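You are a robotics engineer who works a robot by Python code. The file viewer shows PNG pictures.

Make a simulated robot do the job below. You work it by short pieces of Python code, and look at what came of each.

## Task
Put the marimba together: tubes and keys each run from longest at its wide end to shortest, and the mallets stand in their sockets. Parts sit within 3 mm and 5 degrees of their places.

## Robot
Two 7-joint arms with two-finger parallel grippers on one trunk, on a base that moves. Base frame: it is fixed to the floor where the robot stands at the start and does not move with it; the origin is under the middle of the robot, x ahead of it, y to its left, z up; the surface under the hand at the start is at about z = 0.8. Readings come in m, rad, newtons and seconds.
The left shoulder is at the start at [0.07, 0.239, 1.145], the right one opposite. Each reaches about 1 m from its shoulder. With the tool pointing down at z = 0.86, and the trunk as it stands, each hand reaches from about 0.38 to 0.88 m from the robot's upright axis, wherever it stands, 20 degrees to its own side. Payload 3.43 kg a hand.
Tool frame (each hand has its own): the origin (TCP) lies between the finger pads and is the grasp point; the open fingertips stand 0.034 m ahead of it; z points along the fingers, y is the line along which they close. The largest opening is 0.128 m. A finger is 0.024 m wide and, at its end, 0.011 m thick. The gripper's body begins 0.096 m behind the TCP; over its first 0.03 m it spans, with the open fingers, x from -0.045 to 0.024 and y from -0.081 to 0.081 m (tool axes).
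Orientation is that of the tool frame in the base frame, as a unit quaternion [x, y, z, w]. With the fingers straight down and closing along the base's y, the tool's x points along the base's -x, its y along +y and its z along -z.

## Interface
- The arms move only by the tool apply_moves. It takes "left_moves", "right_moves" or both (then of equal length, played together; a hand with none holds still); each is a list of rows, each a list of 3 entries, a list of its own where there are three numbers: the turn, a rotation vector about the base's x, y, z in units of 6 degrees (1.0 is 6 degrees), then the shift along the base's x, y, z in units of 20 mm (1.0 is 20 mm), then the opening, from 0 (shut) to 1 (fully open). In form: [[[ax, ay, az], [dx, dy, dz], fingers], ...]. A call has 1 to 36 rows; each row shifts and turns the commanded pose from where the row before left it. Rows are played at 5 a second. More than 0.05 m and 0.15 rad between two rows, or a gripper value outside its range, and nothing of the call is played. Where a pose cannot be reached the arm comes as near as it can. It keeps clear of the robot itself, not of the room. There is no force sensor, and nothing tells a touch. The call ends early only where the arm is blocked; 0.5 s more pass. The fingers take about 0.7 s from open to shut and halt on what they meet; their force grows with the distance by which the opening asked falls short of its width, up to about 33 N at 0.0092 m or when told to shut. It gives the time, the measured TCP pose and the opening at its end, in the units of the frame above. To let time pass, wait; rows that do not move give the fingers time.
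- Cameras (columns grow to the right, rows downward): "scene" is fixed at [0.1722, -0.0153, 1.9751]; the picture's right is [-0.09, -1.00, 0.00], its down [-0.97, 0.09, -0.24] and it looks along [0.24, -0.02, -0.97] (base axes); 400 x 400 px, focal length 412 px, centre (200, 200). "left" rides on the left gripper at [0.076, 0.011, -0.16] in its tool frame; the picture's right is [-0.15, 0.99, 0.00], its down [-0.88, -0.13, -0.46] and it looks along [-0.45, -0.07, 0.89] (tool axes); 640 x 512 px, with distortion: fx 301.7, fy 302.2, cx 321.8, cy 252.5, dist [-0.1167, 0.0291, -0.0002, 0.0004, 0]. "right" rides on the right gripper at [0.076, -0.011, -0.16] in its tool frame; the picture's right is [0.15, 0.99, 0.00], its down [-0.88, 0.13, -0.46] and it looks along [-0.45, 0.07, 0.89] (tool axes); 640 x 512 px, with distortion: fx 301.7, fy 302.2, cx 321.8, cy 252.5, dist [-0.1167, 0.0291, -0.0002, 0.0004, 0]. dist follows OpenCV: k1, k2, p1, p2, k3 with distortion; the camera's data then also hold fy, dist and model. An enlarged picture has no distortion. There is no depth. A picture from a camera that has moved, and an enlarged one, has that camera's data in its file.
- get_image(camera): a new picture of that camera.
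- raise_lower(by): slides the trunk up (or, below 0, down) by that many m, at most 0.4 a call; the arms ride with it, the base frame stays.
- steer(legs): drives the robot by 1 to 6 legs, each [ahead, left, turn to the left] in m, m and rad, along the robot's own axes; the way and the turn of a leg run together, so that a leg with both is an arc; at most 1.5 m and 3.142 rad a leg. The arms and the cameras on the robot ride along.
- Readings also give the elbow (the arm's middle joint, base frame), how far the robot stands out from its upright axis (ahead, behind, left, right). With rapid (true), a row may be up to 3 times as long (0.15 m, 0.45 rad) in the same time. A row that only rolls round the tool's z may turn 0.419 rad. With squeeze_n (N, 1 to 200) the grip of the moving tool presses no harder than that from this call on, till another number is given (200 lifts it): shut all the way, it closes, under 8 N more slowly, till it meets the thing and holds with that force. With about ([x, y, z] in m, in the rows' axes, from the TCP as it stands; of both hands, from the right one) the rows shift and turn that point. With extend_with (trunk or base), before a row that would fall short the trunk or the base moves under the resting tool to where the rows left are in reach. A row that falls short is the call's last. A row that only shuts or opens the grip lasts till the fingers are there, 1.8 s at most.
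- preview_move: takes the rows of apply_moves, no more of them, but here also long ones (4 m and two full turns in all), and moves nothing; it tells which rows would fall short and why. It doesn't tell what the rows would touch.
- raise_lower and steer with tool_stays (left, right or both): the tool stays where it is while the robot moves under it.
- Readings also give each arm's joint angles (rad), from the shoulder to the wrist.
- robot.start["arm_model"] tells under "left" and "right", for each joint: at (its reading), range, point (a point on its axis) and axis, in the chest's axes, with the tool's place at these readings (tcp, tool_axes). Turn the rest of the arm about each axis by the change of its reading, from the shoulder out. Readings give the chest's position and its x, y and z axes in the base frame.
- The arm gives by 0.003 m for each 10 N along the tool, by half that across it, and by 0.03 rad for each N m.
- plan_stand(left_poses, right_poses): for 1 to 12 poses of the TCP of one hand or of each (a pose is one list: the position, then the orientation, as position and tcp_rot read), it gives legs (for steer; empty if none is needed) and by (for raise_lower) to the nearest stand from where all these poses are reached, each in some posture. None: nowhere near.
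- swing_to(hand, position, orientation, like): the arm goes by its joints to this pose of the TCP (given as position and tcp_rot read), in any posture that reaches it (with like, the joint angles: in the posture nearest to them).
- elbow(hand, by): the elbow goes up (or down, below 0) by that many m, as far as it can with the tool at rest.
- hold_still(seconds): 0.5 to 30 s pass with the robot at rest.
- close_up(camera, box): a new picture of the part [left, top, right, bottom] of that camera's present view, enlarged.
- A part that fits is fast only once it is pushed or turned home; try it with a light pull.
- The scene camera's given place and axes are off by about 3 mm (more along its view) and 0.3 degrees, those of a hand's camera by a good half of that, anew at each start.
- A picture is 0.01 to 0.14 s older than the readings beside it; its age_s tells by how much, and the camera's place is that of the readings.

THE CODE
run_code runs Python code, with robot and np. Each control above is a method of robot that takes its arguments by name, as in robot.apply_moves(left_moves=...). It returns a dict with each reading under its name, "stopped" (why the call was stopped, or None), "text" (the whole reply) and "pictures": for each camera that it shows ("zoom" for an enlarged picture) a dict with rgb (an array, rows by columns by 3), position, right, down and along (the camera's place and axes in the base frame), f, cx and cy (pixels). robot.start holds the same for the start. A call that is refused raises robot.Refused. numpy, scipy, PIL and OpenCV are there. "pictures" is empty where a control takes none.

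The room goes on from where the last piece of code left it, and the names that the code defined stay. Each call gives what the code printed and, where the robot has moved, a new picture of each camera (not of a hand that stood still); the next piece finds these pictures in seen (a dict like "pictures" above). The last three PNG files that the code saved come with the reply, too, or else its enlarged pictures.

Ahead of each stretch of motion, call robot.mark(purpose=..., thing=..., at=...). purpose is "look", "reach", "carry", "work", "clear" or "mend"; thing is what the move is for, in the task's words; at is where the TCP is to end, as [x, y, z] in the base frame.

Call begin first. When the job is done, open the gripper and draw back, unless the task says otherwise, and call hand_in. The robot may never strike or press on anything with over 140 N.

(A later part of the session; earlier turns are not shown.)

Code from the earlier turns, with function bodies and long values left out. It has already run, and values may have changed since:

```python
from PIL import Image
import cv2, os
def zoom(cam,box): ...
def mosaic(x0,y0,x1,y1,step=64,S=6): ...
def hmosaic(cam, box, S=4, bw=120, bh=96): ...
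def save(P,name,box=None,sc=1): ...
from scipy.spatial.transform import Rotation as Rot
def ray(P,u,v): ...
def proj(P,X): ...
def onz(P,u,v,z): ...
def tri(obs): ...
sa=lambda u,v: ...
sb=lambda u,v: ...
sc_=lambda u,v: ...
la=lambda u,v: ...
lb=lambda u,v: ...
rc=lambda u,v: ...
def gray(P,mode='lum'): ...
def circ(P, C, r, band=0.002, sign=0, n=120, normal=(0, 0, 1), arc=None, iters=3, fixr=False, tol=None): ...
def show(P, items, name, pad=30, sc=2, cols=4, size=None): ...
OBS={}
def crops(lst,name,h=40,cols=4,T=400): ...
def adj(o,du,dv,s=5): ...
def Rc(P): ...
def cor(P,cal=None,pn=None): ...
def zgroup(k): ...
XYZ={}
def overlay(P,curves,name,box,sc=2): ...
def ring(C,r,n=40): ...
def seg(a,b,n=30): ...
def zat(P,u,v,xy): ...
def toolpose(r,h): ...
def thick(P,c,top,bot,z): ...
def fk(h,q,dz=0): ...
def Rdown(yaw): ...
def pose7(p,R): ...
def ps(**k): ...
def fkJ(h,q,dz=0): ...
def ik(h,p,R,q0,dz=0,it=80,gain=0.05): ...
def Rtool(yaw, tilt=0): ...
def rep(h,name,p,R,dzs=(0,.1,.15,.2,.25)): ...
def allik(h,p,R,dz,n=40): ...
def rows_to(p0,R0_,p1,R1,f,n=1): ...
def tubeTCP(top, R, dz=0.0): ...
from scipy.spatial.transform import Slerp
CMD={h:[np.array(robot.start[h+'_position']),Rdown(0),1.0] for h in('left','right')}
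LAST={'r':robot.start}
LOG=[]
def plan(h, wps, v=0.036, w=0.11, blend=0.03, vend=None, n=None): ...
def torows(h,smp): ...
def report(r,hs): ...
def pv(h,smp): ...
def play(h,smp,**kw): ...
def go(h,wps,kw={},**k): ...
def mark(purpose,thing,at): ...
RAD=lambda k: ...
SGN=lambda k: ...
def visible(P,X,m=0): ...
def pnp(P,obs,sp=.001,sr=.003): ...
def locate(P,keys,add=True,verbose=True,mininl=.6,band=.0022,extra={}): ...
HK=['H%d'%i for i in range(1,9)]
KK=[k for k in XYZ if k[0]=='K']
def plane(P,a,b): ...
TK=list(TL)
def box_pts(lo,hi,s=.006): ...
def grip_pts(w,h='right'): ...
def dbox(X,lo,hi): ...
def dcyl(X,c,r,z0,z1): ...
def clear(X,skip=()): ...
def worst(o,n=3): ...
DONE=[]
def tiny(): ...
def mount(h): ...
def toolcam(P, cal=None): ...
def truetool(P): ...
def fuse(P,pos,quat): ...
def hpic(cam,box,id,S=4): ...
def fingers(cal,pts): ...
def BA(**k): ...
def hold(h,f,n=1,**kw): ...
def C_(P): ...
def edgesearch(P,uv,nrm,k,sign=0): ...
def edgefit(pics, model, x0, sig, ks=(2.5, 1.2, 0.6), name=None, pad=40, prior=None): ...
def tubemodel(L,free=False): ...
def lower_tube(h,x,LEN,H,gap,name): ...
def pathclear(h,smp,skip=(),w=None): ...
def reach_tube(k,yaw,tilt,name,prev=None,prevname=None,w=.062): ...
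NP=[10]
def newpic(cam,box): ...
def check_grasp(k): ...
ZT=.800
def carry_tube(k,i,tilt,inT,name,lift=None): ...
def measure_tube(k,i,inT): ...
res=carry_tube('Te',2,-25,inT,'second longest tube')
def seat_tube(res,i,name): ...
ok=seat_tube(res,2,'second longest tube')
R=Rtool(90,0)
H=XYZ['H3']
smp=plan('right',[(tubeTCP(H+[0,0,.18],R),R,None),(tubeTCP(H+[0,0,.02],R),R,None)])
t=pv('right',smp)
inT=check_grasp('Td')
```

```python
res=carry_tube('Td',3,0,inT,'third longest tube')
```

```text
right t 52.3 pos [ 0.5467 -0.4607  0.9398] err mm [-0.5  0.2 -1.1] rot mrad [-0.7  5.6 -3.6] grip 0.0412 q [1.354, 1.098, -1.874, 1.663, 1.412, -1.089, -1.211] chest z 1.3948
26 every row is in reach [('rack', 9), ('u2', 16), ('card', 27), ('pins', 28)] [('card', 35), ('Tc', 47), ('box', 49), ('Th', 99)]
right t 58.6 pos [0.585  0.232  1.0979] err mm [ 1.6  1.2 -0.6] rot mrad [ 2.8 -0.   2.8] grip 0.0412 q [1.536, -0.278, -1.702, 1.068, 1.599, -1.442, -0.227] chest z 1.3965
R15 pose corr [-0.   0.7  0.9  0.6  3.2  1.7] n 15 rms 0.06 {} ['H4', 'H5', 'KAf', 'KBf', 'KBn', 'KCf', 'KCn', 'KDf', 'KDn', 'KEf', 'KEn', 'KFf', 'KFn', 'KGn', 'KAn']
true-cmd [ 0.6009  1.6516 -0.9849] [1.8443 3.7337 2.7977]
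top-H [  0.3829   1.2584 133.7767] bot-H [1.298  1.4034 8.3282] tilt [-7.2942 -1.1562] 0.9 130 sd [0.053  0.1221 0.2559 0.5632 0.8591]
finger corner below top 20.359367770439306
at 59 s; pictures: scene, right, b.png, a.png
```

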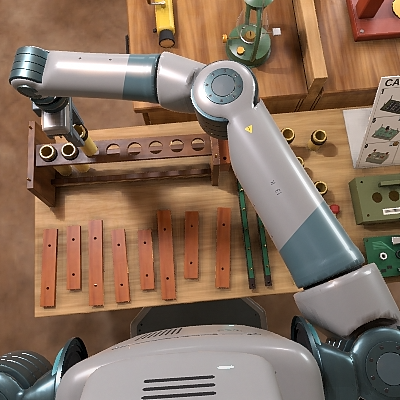

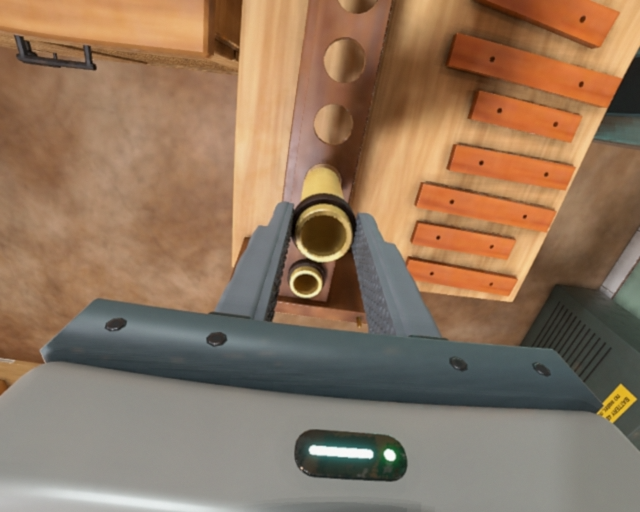

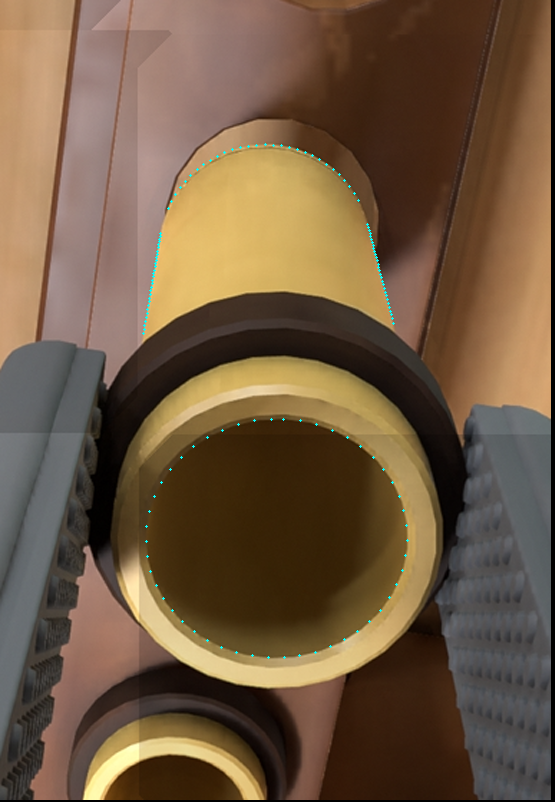

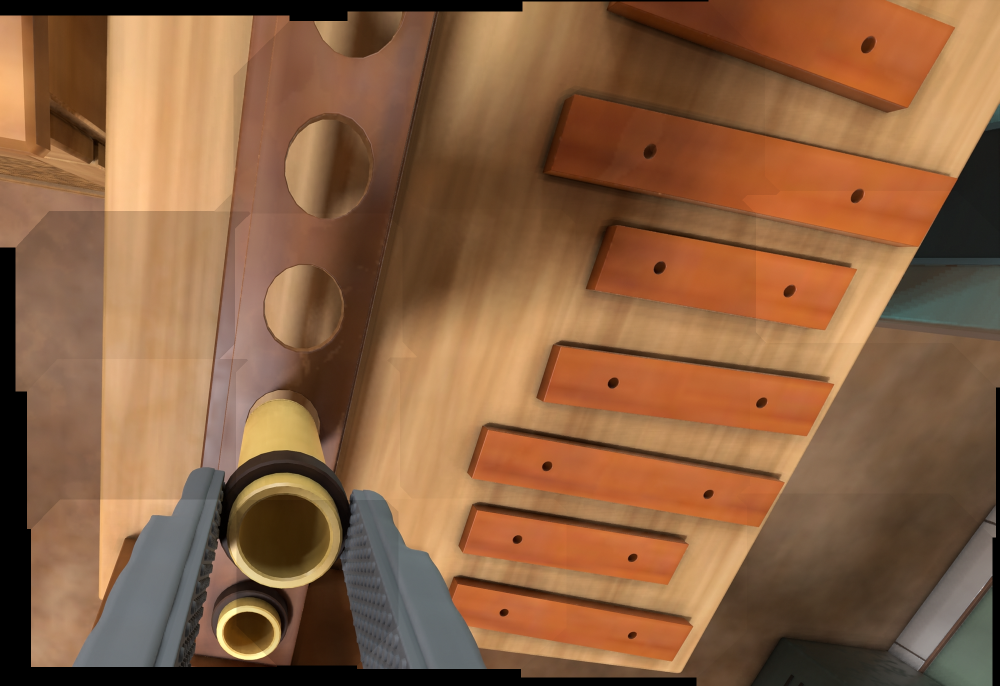

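```python
if seat_tube(res,3,'third longest tube'):
    reach_tube('Tb',90,0,'fourth tube','Td','third longest tube')
    inT=check_grasp('Tb')
```

```text
right t 61.2 pos [0.5837 0.2307 0.9863] err mm [0.7 1.2 0. ] rot mrad [4.2 1.4 2.8] grip 0.0412 q [1.382, -0.305, -1.803, 0.967, 1.518, -1.318, -0.272] chest z 1.3911
R16 pose corr [-0.5  0.2 -0.   0.5  2.9  1.5] n 11 rms 0.05 {} ['H4', 'H5', 'KBf', 'KBn', 'KCf', 'KCn', 'KDf', 'KDn', 'KEf', 'KEn', 'KFf']
seated rim - H [-0.396  -0.2541 21.0594] 14.499948176771108 0.6333333333333333
right t 61.8 pos [0.5841 0.2287 0.9855] err mm [ 1.1 -0.8 -0.8] rot mrad [-5.7  2.8  0. ] grip 0.0616 q [1.381, -0.312, -1.805, 0.953, 1.522, -1.328, -0.279] chest z 1.3911
20 every row is in reach [('rack', 12), ('Tf', 26), ('u2', 34), ('pins', 35)]
right t 66.4 pos [ 0.6056 -0.2984  0.9387] err mm [ 5.3  2.  15.8] rot mrad [  8.5 -45.3  -8.5] grip 0.0626 q [1.398, 0.794, -1.913, 1.653, 1.361, -1.086, -0.627] chest z 1.3913
R17 pose corr [ 1.2 -0.1 -1.1  0.   3.2  1.1] n 4 rms 0.04 {} ['Tg', 'Tc', 'Tf', 'Th']
true-cmd [ 3.1532  1.1318 16.4928] [  8.2405 -42.3274  -7.8369]
tube top in tool [ 1.4247  4.4939 31.8204]
at 66 s; pictures: scene, right, a.png
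```

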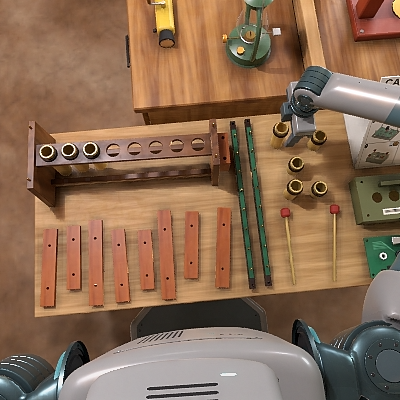

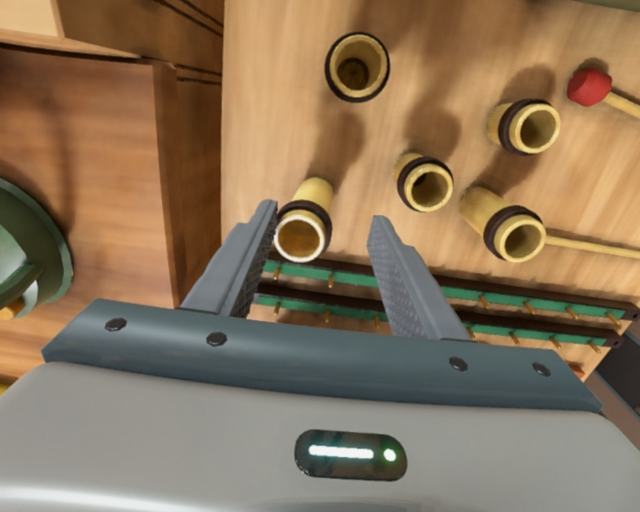

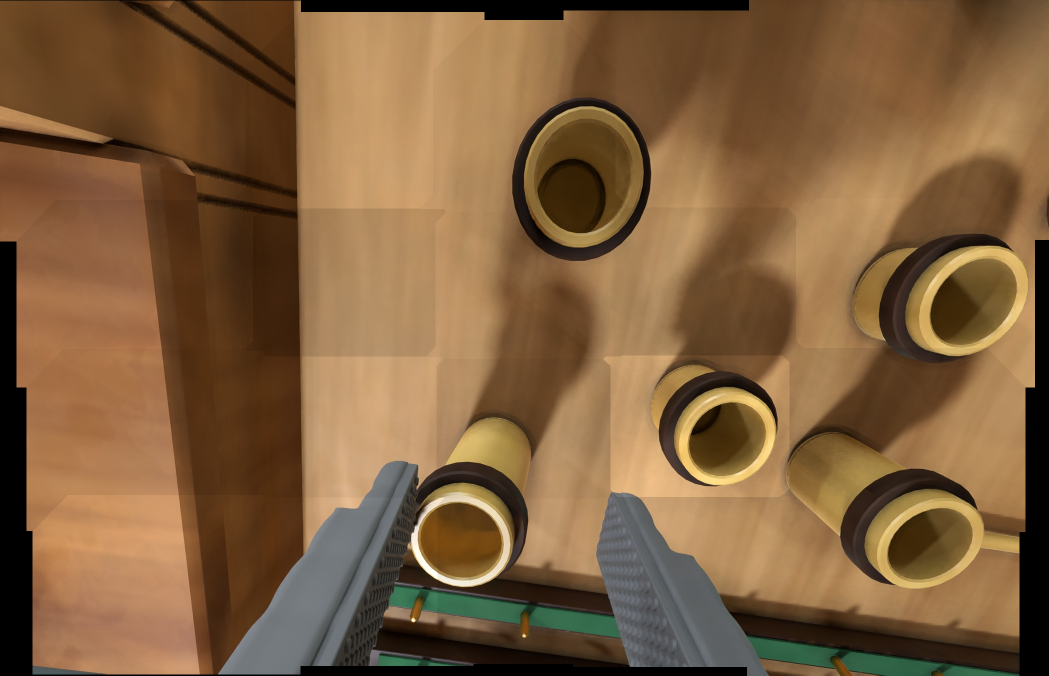

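```python
print(LAST['r']['text'])
P=OBS['Tc'][-1][0];print(P['id'])
M3=mosaic(256,96,320,160);M3['id']='M3';M3['cam']='scene';save(M3,'a.png',sc=2.5)
Q=C_(P)
LEN=XYZ['Tb'][2]-ZT
top=tri([(Q,461*2,539*2),(C_(M3),(281-256)*6,(129-96)*6)]);print(top,XYZ['Tb'])
save(P,'c.png',[700,780,1150,1250],2)
```

```text
time_s: 66.4
left_position: [0.5598, 0.5599, 1.1187]
left_tcp_rot: [0.001, 1.0, 0.001, -0.001]
left_grip_width: 0.0544
left_joint angles: [1.651, 1.26, -1.773, 1.604, -1.553, 1.445, -2.803]
left_elbow: [0.2317, 0.6346, 1.3986]
right_position: [0.6056, -0.2984, 0.9387]
right_tcp_rot: [-0.704, 0.71, -0.013, 0.019]
right_grip_width: 0.0626
right_joint angles: [1.398, 0.794, -1.913, 1.653, 1.361, -1.086, -0.627]
right_elbow: [0.3868, -0.5234, 1.3263]
right joints allow a turn about the tool's z of: [3.665, -2.269]
trunk travel left (down, up): [-0.875, 0.065]
robot x, y, heading: [0.003, 0.0021, -0.001]
stands out: [0.666, 0.299, 0.709, 0.604]
chest position: [0.0023, 0.0025, 1.3913]
chest axes: [[1.0, -0.0001, -0.0013], [0.0001, 1.0, -0.0018], [0.0013, 0.0018, 1.0]]
R17
(array([ 0.6199, -0.2846,  0.902 ]), array([0.8526, 0.8526])) [ 0.6003 -0.3004  0.9074]
at 66 s; pictures: a.png, c.png
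```

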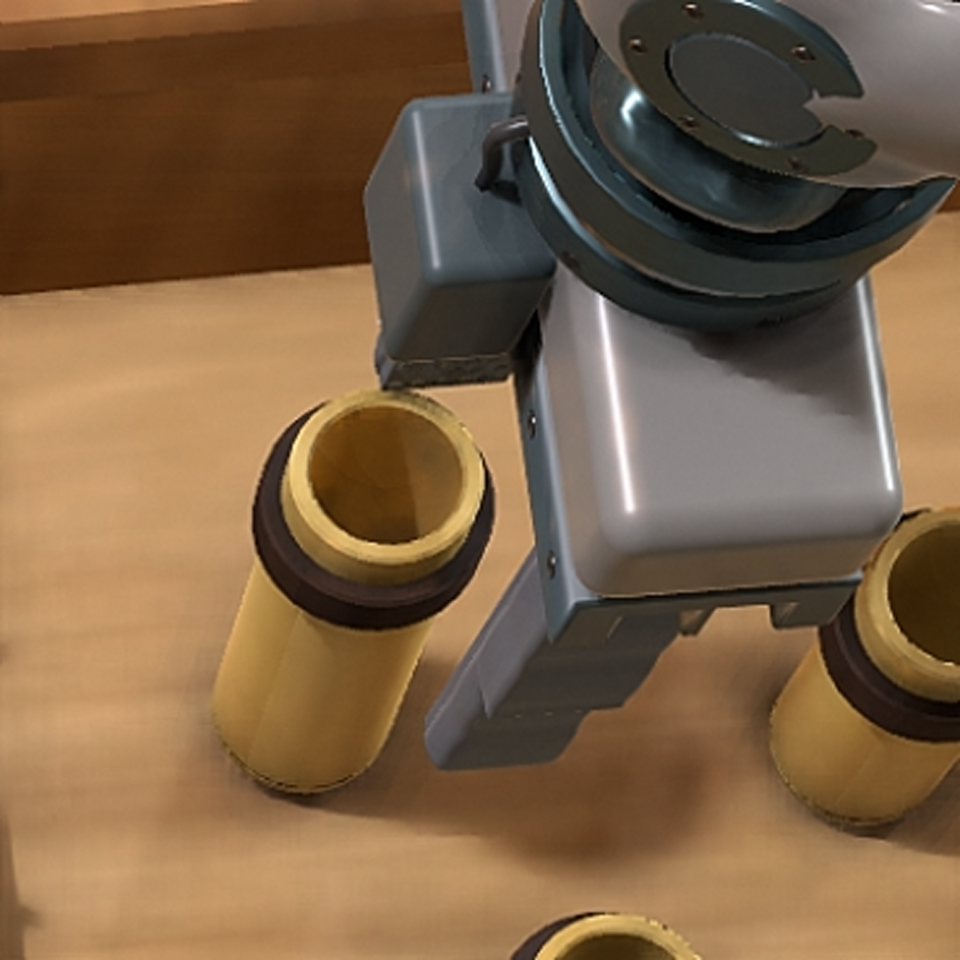

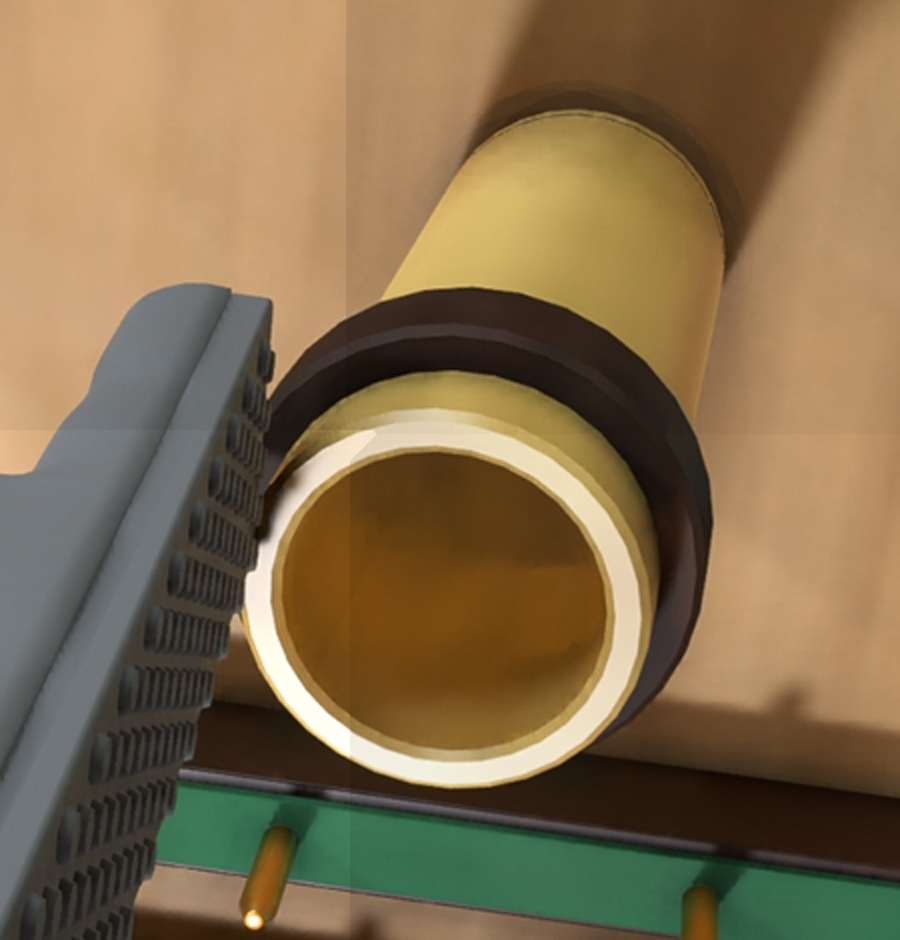

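```python
top,e=tri([(Q,700+440/2,780+600/2),(C_(M3),384/2.5,468/2.5)]);print(top,e)
x,sd,inl,n=edgefit([Q,C_(M3)],tubemodel(LEN),[*top,0,0],[.002]*3+[.08]*2,ks=(6,3,1.5,.6),name='b.png',pad=60)
print(x,sd,inl,'bottom',x[:3]-np.array([x[3],x[4],1])*LEN,'was',XYZ['Tb'])
import glob
print(sorted(glob.glob('*scene*'))[-8:],os.getcwd())
fs=sorted(glob.glob('*scene*.png'),key=os.path.getmtime)[-14:]
print(fs)
Image.fromarray(np.vstack([np.hstack([cv2.resize(np.array(Image.open(f).convert('RGB'))[100:180,260:340],None,fx=3,fy=3,interpolation=cv2.INTER_CUBIC) for f in ff]) for ff in(fs[:7],fs[7:])])).save('a.png')
```

```text
[ 0.6212 -0.2861  0.9079] [0.658 0.658]
[ 0.6203 -0.286   0.9084  0.0537  0.0153] [0.     0.0001 0.0001 0.0006 0.0007] 0.839622641509434 bottom [ 0.6145 -0.2877  0.801 ] was [ 0.6003 -0.3004  0.9074]
[] /workdir/runs/start0
[]
Traceback (most recent call last):
  File "code38", line 9, in <module>
    Image.fromarray(np.vstack([np.hstack([cv2.resize(np.array(Image.open(f).convert('RGB'))[100:180,260:340],None,fx=3,fy=3,interpolation=cv2.INTER_CUBIC) for f in ff]) for ff in(fs[:7],fs[7:])])).save('a.png')
                               ~~~~~~~~~^^^^^^^^^^^^^^^^^^^^^^^^^^^^^^^^^^^^^^^^^^^^^^^^^^^^^^^^^^^^^^^^^^^^^^^^^^^^^^^^^^^^^^^^^^^^^^^^^^^^^^^^^^^^^^^^^^^^^^^^^^^^^^^^
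ValueError: need at least one array to concatenate
at 66 s; pictures: b.png
```

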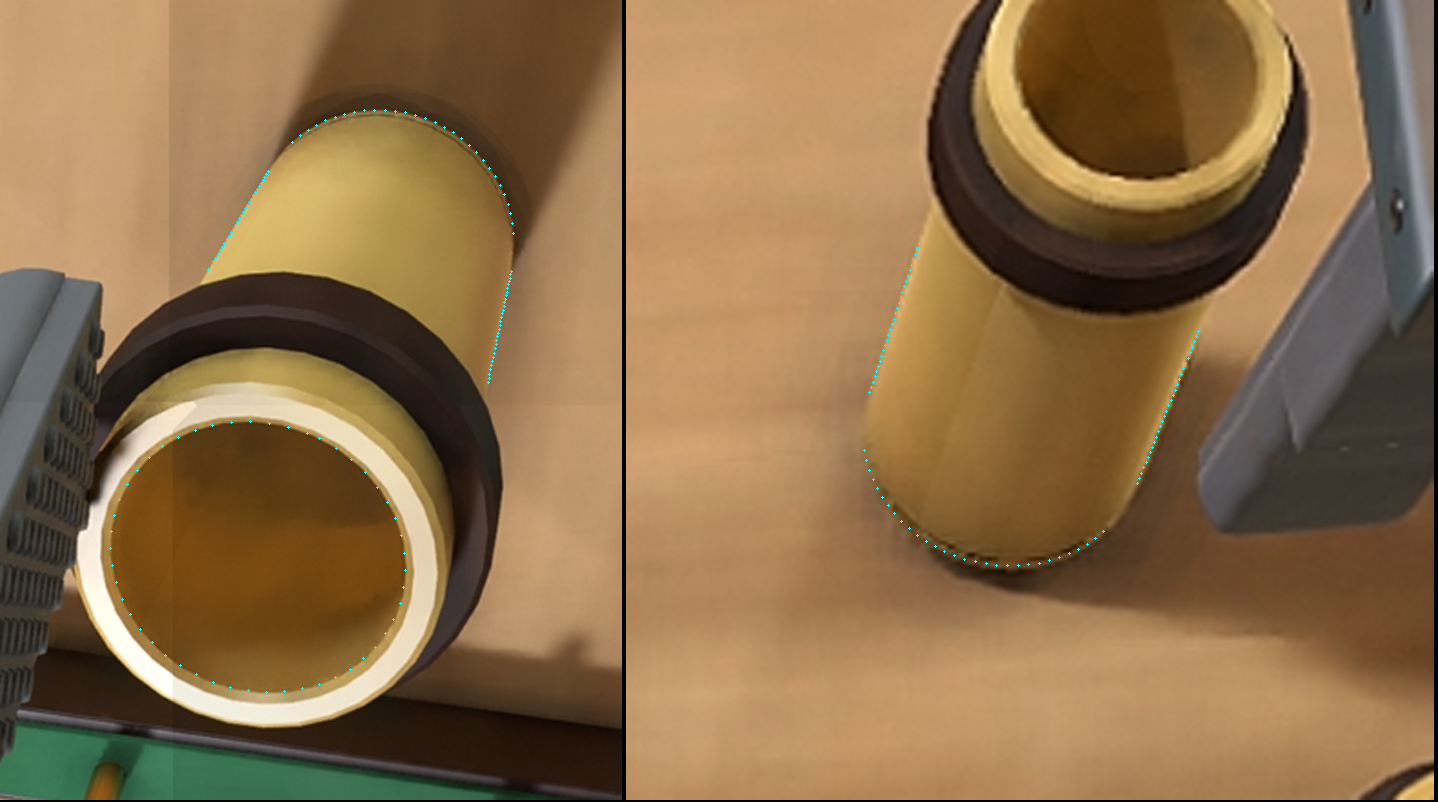

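```python
for o in OBS['Tb']:pass
OBS['Xb']=OBS.pop('Tb');OBS['Tb']=[];XYZ['Xb']=XYZ['Tb'].copy()
p0,R,_=CMD['right']
mark('mend','fourth tube',p0+[0,0,.034])
r=go('right',[(p0+[0,0,.022],R,None),(p0+[0,0,.034],R,.072)],v=.007)
P=newpic('right',[100,0,560,300]);save(P,'a.png',sc=.5)
locate(P,['Tg','Tc','Tf','Th','R1n','R2n'],band=.003)
M3=mosaic(256,96,320,160);M3['id']='M3';M3['cam']='scene'
x,sd,inl,n=edgefit([C_(P),C_(M3)],tubemodel(LEN),[.6145,-.2877,XYZ['Xb'][2],0,0],[.003,.003,.001]+[.02]*2,ks=(5,3,1.5,.6),name='b.png',pad=60)
print(x,inl)
p,Rt=truetool(P);print('true-cmd',(p-CMD['right'][0])*1000,Rot.from_matrix(Rt@CMD['right'][1].T).as_rotvec()*1000)
```

```text
right t 68.4 pos [ 0.6002 -0.3014  0.9569] err mm [-0.1 -1.   0. ] rot mrad [ 1.4 -1.4  0. ] grip 0.0711 q [1.428, 0.801, -1.899, 1.676, 1.412, -1.15, -0.648] chest z 1.3913
R18 pose corr [ 0.5  0.3  0.2 -2.  -0.  -0.2] n 3 rms 0.04 {} ['Tg', 'Tf', 'Th']
[ 0.6145 -0.2878  0.9088 -0.0007 -0.0016] 0.9346733668341709
true-cmd [-0.4854 -0.2516  0.1574] [ 3.2388 -1.2566  0.2697]
at 68 s; pictures: scene, right, a.png, b.png
```

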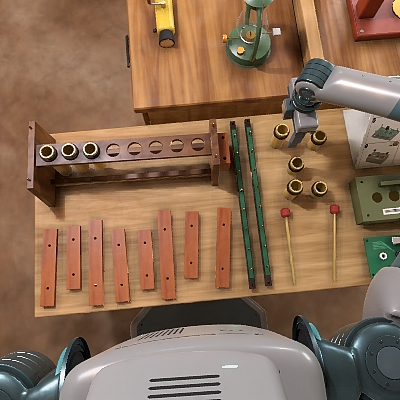

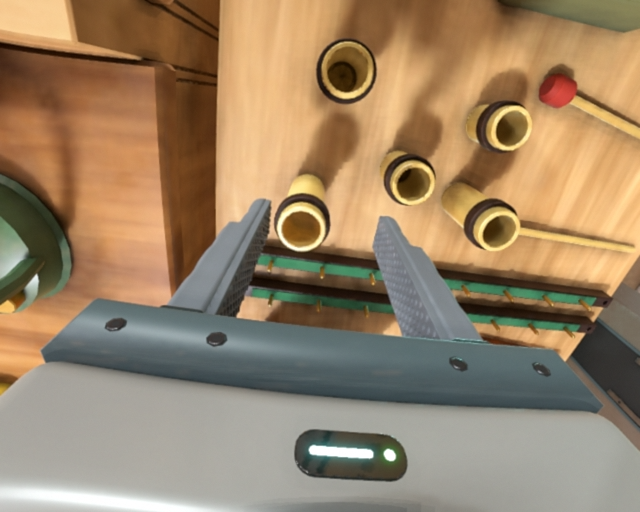

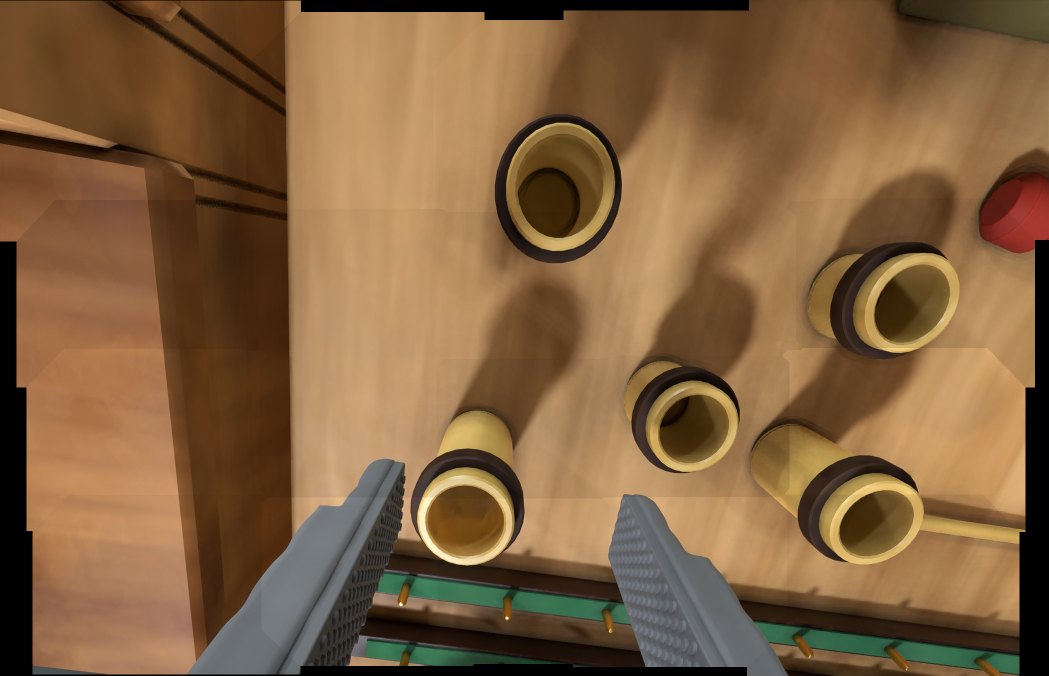

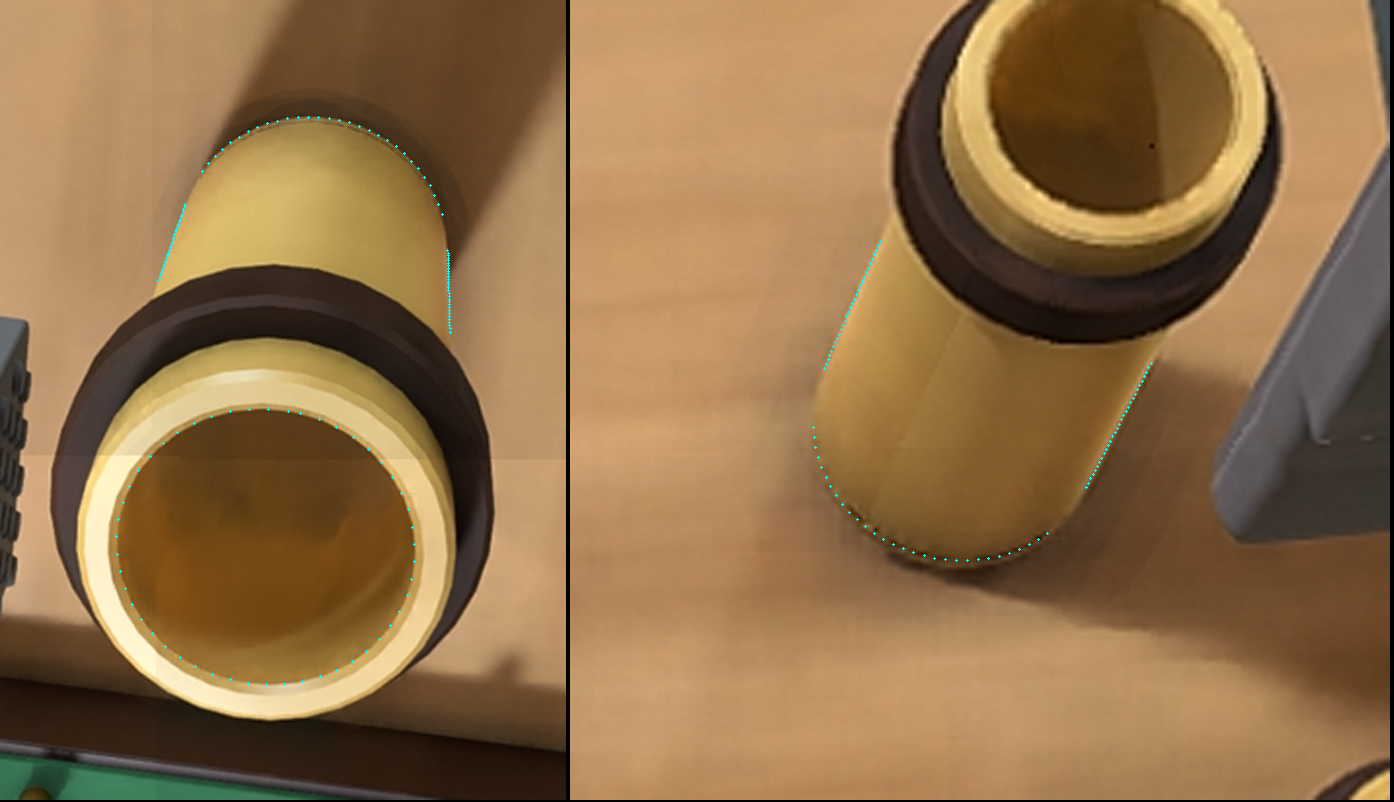

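```python
XYZ['Tb']=np.array([x[0],x[1],x[2]-.0007])
print(os.listdir('.')[-12:],len(os.listdir('.')),[f for f in os.listdir('.') if 'zoom' not in f][:30])
P14=[o[0] for o in OBS['Td'] if o[0]['id']=='R14'][0]
Q=C_(P14)
cur=lambda T:[ring([T[0],T[1],.8042],.018),ring(T-[0,0,.02],.022)]
overlay(Q,cur(XYZ['Xb'])+cur(XYZ['Tc']),'a.png',[500,900,1400,1350],1.5)
for l in LOG[-8:]:print(l[0],l[1],l[2])
```

```text
['now.json', '.link', '.new', 'a.png', 'M0.png', '.mark', 'c.png', '.shown', 'printed.txt', 'pics', 'b.png'] 11 ['now.json', '.link', '.new', 'a.png', 'M0.png', '.mark', 'c.png', '.shown', 'printed.txt', 'pics', 'b.png']
right 45.2 [0.5852 0.2759 0.9866]
right 51.3 [ 0.5472 -0.4609  0.9409]
right 52.3 [ 0.5472 -0.4609  0.9409]
right 58.6 [0.5834 0.2308 1.0985]
right 61.2 [0.583  0.2295 0.9863]
right 61.8 [0.583  0.2295 0.9863]
right 66.4 [ 0.6003 -0.3004  0.9229]
right 68.4 [ 0.6003 -0.3004  0.9569]
at 68 s; pictures: a.png
```

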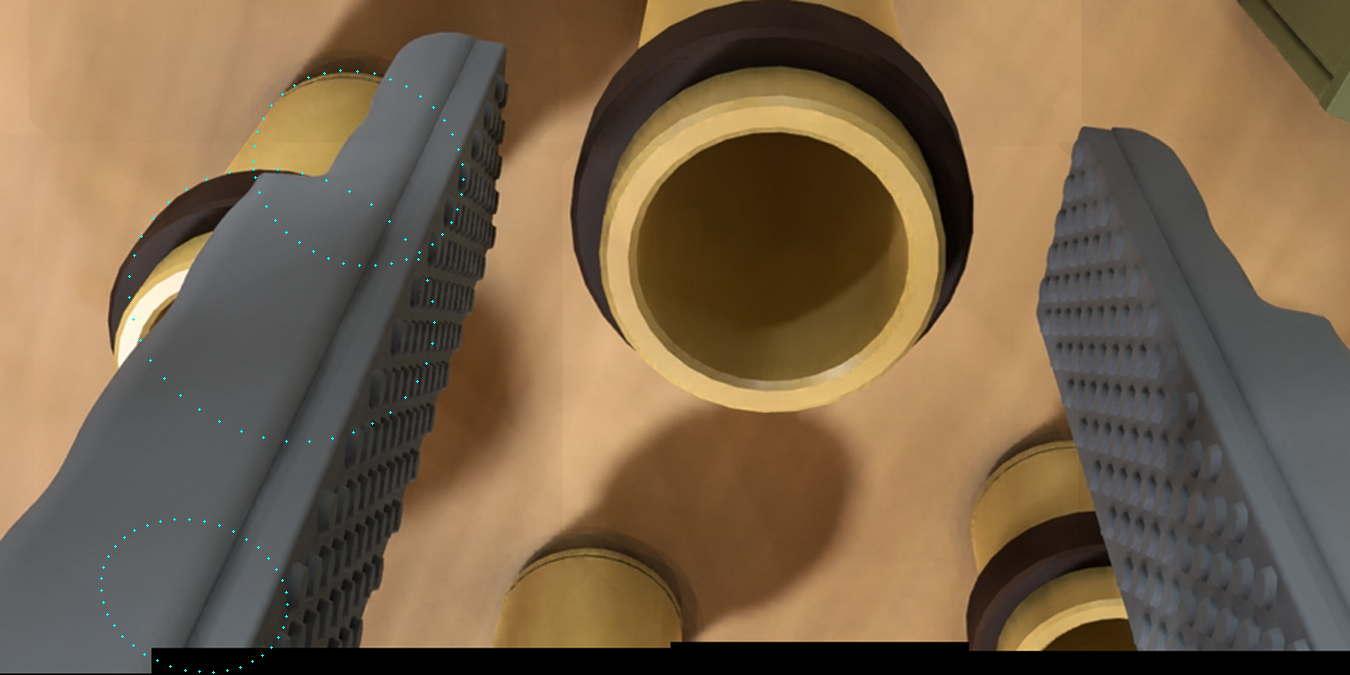

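```python
R=Rtool(90,0);pG=tubeTCP(XYZ['Tb'],R,.0015)+[.0004,.0003,0];p0=CMD['right'][0]
mark('reach','fourth tube',pG)
r=go('right',[([pG[0],pG[1],p0[2]-.002],R,.072),(pG,R,.072)],v=.009,blend=.005)
inT=check_grasp('Tb')
```

```text
right t 70.9 pos [ 0.6163 -0.2863  0.9239] err mm [1.4 1.2 0.3] rot mrad [ 1.4 -1.4  0. ] grip 0.0711 q [1.372, 0.73, -1.908, 1.571, 1.403, -1.101, -0.665] chest z 1.3946
R19 pose corr [ 1.4 -0.5  0.4 -1.5  1.2  0.7] n 5 rms 0.04 {} ['Tb', 'Tg', 'Tc', 'Tf', 'Th']
true-cmd [-0.2515  1.016  -0.4278] [2.5478 0.6108 0.122 ]
tube top in tool [ 1.3544  0.1395 15.0689]
at 71 s; pictures: scene, right, a.png
```

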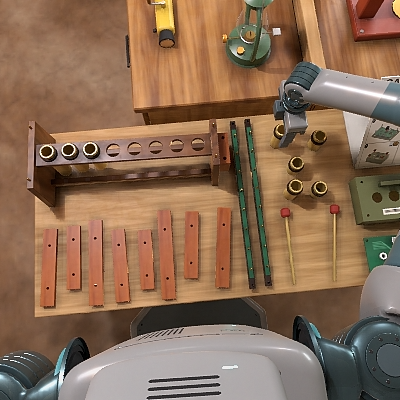

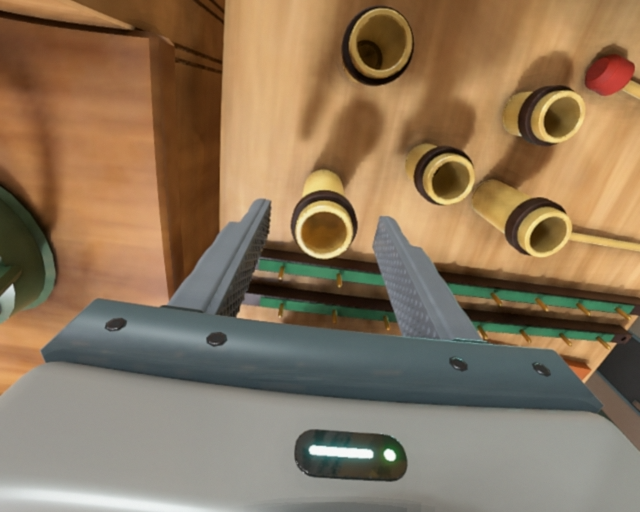

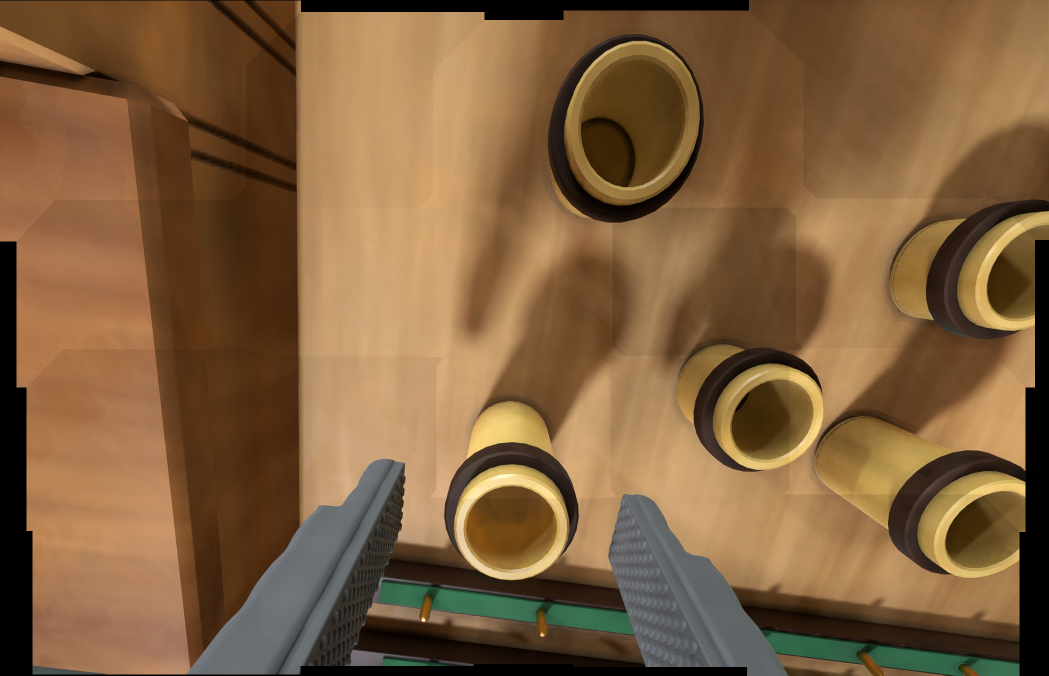

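```python
def carry_tube(k,i,tilt,inT,name):
    mark('reach',name,CMD['right'][0]);r=hold('right',0.0)
    assert .039<r['right_grip_width']<.046
    Rp=Rtool(90,tilt);LEN=XYZ[k][2]-ZT;inT=inT.copy();inT[1]=0;H=XYZ['H%d'%i]
    pH=H+[0,0,LEN+.010]-Rp@inT+[-.0004,-.0012,0]
    p0,R0_=CMD['right'][:2];zc=pH[2]+.06
    rest=[XYZ[t][2] for t in TK if t not in DONE and t!=k]
    lift=max(rest+[.85])-ZT+.065
    Rm=Slerp([0,1],Rot.from_matrix([R0_,Rp]))(.6).as_matrix()
    wps=[([p0[0],p0[1],p0[2]+lift],R0_,None),([.4*p0[0]+.6*pH[0],-.18,zc],Rm,None),([pH[0],pH[1]-.004,zc],Rp,None),(pH,Rp,None)]
    smp=plan('right',wps,blend=.035,v=.034,vend=4)
    tubeX=np.vstack([ring([0,0,-z],.018,12) for z in np.linspace(0,LEN,12)])
    o={}
    for p,R,f in smp:
        for kk,v in clear(tubeX+p+R@inT,[k]).items():o[kk]=min(o.get(kk,9),v)
    o.pop('table')
    t=pv('right',smp);c=worst(o,4);c2=pathclear('right',smp,[k],.044);print(len(smp),t,c,c2)
    assert 'fall short' not in t and c[0][1]>5 and c2[0][1]>3
    mark('carry',name,pH);play('right',smp)
    return measure_tube(k,i,inT)
res=carry_tube('Tb',4,0,inT,'fourth tube')
```

```text
right t 71.9 pos [ 0.6149 -0.2856  0.9241] err mm [-0.   1.9  0.5] rot mrad [-1.4  1.4  0. ] grip 0.0427 q [1.372, 0.726, -1.908, 1.566, 1.405, -1.105, -0.667] chest z 1.3946
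24 every row is in reach [('rack', 10), ('u3', 17), ('pins', 40), ('narrow', 55)] [('Tf', 52), ('Tc', 82), ('u3', 85), ('table', 96)]
right t 77.7 pos [0.5805 0.1776 1.0816] err mm [-1.2  1.7 -1.6] rot mrad [-2.8  0.   2.8] grip 0.0427 q [1.573, -0.143, -1.772, 1.267, 1.632, -1.377, -0.168] chest z 1.3888
R20 pose corr [-0.9 -0.4  0.1 -1.8  2.7  2.3] n 14 rms 0.07 {'H5': array([ 0.07, -0.29])} ['H5', 'H6', 'KBf', 'KBn', 'KCf', 'KCn', 'KDf', 'KDn', 'KEf', 'KEn', 'KFf', 'KFn', 'KGf', 'KGn']
true-cmd [-0.4827  1.4808 -1.7231] [-1.1761  4.3469  1.1878]
top-H [ -0.7444   0.0043 116.7612] bot-H [-2.2757 -0.0124  8.6943] tilt [14.17    0.1549] 0.8984375 128 sd [0.0596 0.1221 0.2856 0.6571 0.9541]
finger corner below top 19.36220851341088
at 78 s; pictures: scene, right, b.png, a.png
```

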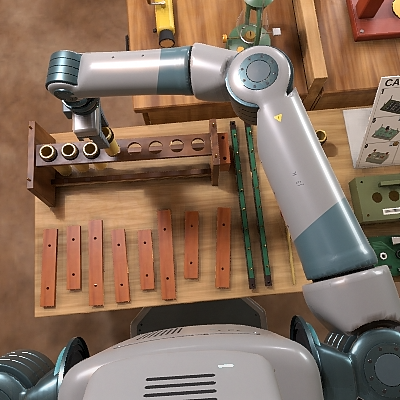

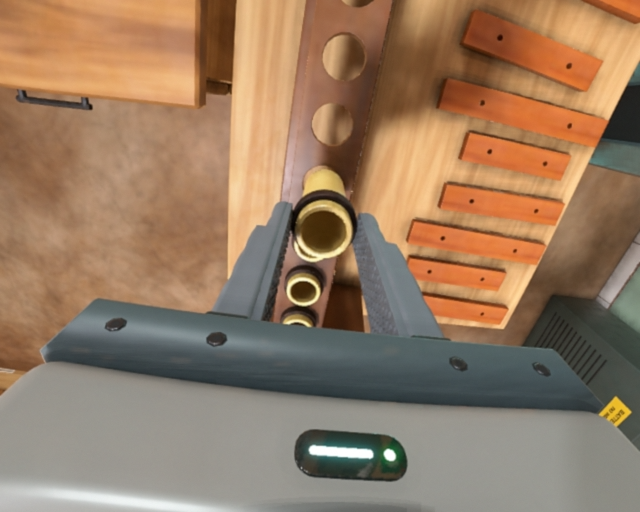

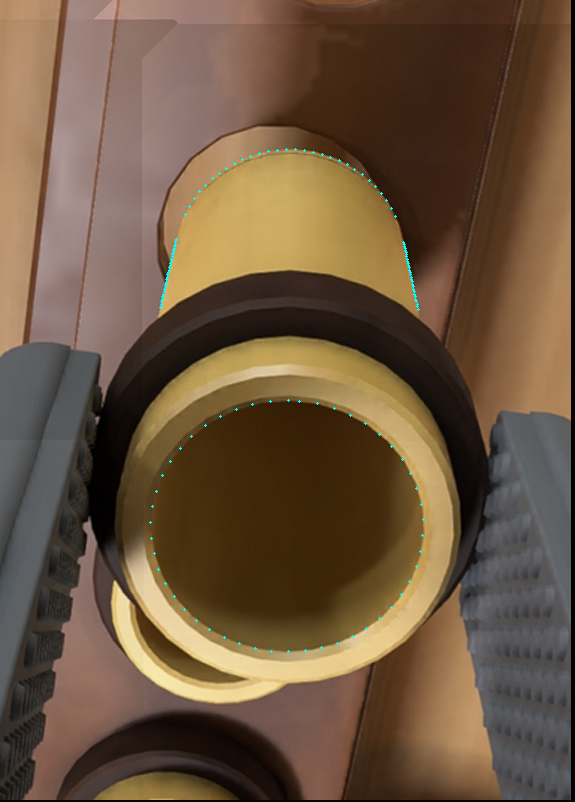

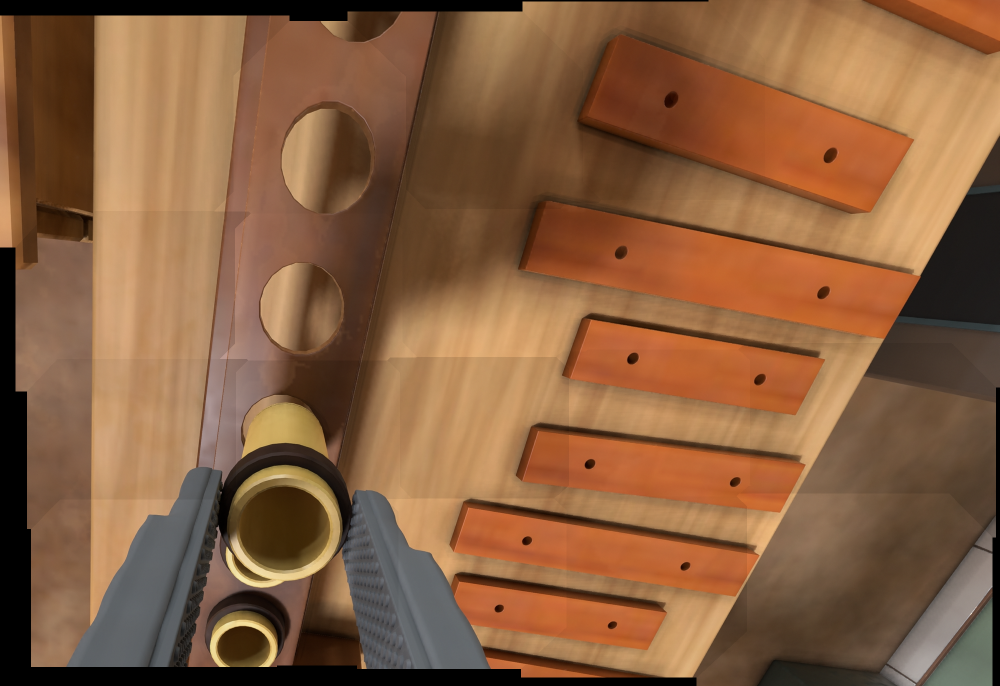

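```python
def spic(box):
    NP[0]+=1;P=mosaic(*box);P['id']='M%d'%NP[0];P['cam']='scene';return P
def scheck(keys,box):
    P=spic(box);Q=C_(P);o={}
    for k in keys:
        if not visible(Q,XYZ[k],15):continue
        C,r_,inl=circ(Q,XYZ[k],RAD(k),.0015,sign=SGN(k))
        o[k]=((C-XYZ[k])[:2]*1000).round(2).tolist(),round(float(inl),2)
    print(o);return P
scheck(HK[4:],[120,110,248,174])
def above_tube(k,yaw,name,prev,prevname,w=.066):
    mark('clear',prevname,CMD['right'][0]+[0,0,.05]);hold('right',w);DONE.append(prev)
    R=Rtool(yaw,0);pG=tubeTCP(XYZ[k],R,.0015);pA=pG+[0,0,.034]
    p0,R0_,_=CMD['right'];zt=1.06
    wps=[([p0[0],p0[1]-.005,zt],R0_,w),([p0[0]*.4+pG[0]*.6,-.17,zt],R,w),([pG[0],pG[1],pA[2]+.05],R,w),(pA,R,w)]
    smp=plan('right',wps,blend=.04,v=.036,vend=4)
    t=pv('right',smp);c=pathclear('right',smp,[prev]);print(len(smp),t,c)
    assert 'fall short' not in t and c[0][1]>3
    mark('reach',name,pG);play('right',smp)
    return check_grasp(k)
if seat_tube(res,4,'fourth tube'):
    inT=above_tube('Tg',90,'fifth tube','Tb','fourth tube')
```

```text
{'H5': ([0.09, 0.06], 0.7), 'H6': ([0.03, -0.02], 0.92), 'H7': ([0.04, 0.04], 0.96), 'H8': ([0.02, 0.05], 0.97)}
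right t 80.2 pos [0.5833 0.1764 0.9891] err mm [0.9 0.5 2.1] rot mrad [-1.4  1.4  2.8] grip 0.0427 q [1.445, -0.169, -1.855, 1.182, 1.552, -1.278, -0.201] chest z 1.3853
R22 pose corr [-0.3  0.3  0.5 -0.3  2.   1.8] n 11 rms 0.04 {} ['H5', 'H6', 'KCf', 'KCn', 'KDf', 'KDn', 'KEf', 'KEn', 'KFf', 'KFn', 'KGf']
seated rim - H [ 0.9216  1.1377 20.0622] 14.848097913394051 0.5583333333333333
at 80 s; pictures: scene, right, a.png
```

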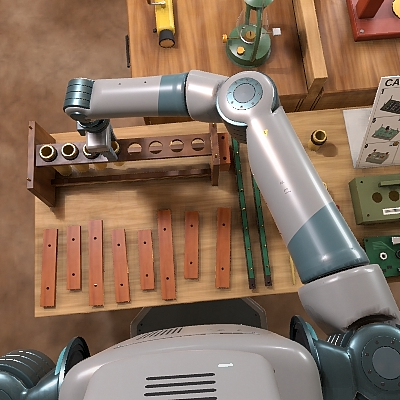

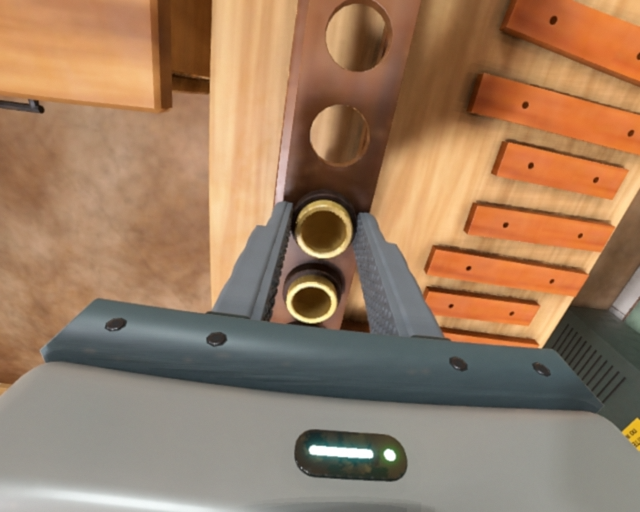

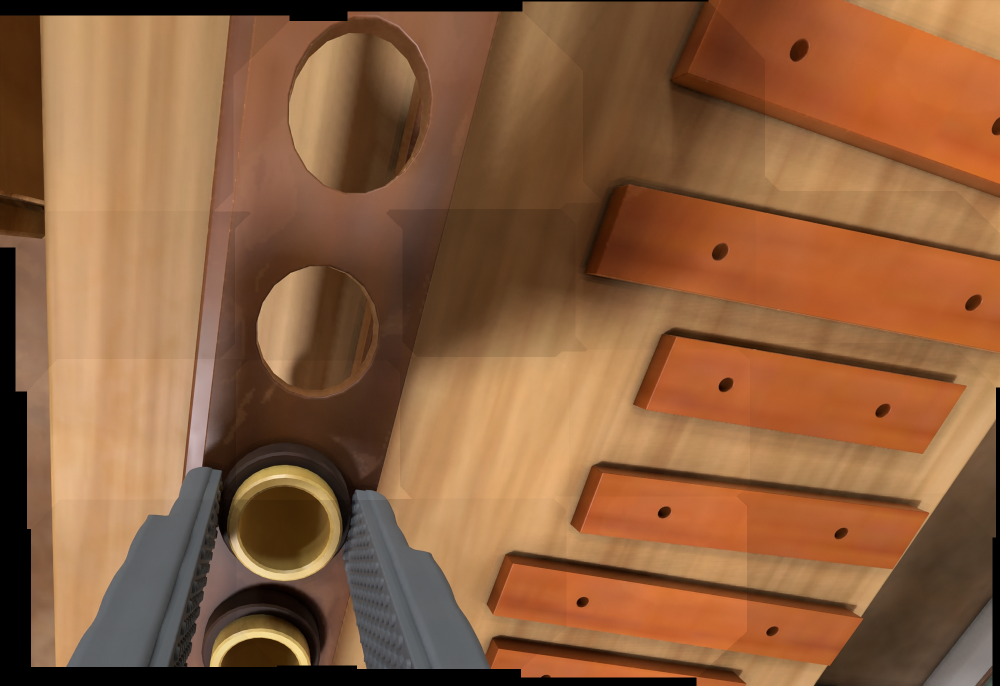

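```python
def seat_tube(res,i,name):
    x,LEN,H,gap=res;gap+=.0008
    lower_tube('right',x,LEN,H,gap,name)
    P=newpic('right',[200,0,640,300]);locate(P,HK[i:]+KK+['KAn','Sn','Sf','R1n','R2n','R1f','R2f'],band=.003)
    C,r_,inl=circ(C_(P),H+[0,0,.0195+gap],.01415,.002,sign=1);print('seated rim - H',(C-H)*1000,r_*1000,inl)
    save(P,'b.png',sc=.4)
    return np.linalg.norm((C-H)[:2])<.0025 and inl>.4 and abs(LAST['r']['right_position'][2]-CMD['right'][0][2])<.004
inT=above_tube('Tg',90,'fifth tube','Tb','fourth tube')
```

```text
right t 80.7 pos [0.5835 0.1766 0.9889] err mm [1.1 0.7 1.9] rot mrad [-2.8  2.8  2.8] grip 0.0658 q [1.443, -0.171, -1.855, 1.178, 1.553, -1.279, -0.202] chest z 1.3853
21 every row is in reach [('rack', 12), ('Tg', 22), ('u3', 33), ('Tf', 43)]
right t 85.9 pos [ 0.4544 -0.3042  0.9445] err mm [0.7 0.2 1.5] rot mrad [-2.8  2.8  2.8] grip 0.0658 q [1.443, 0.967, -2.073, 2.11, 1.161, -1.101, -0.309] chest z 1.3942
R23 pose corr [ 0.4  0.4  0.7 -1.1  1.2  1.9] n 6 rms 0.05 {} ['Tg', 'Tc', 'Tf', 'Th', 'R1f', 'R2n']
true-cmd [-0.2017  0.374   0.8007] [-1.7751  4.8987  1.3332]
tube top in tool [ 0.2851 -0.4476 50.2997]
at 86 s; pictures: scene, right, a.png
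```

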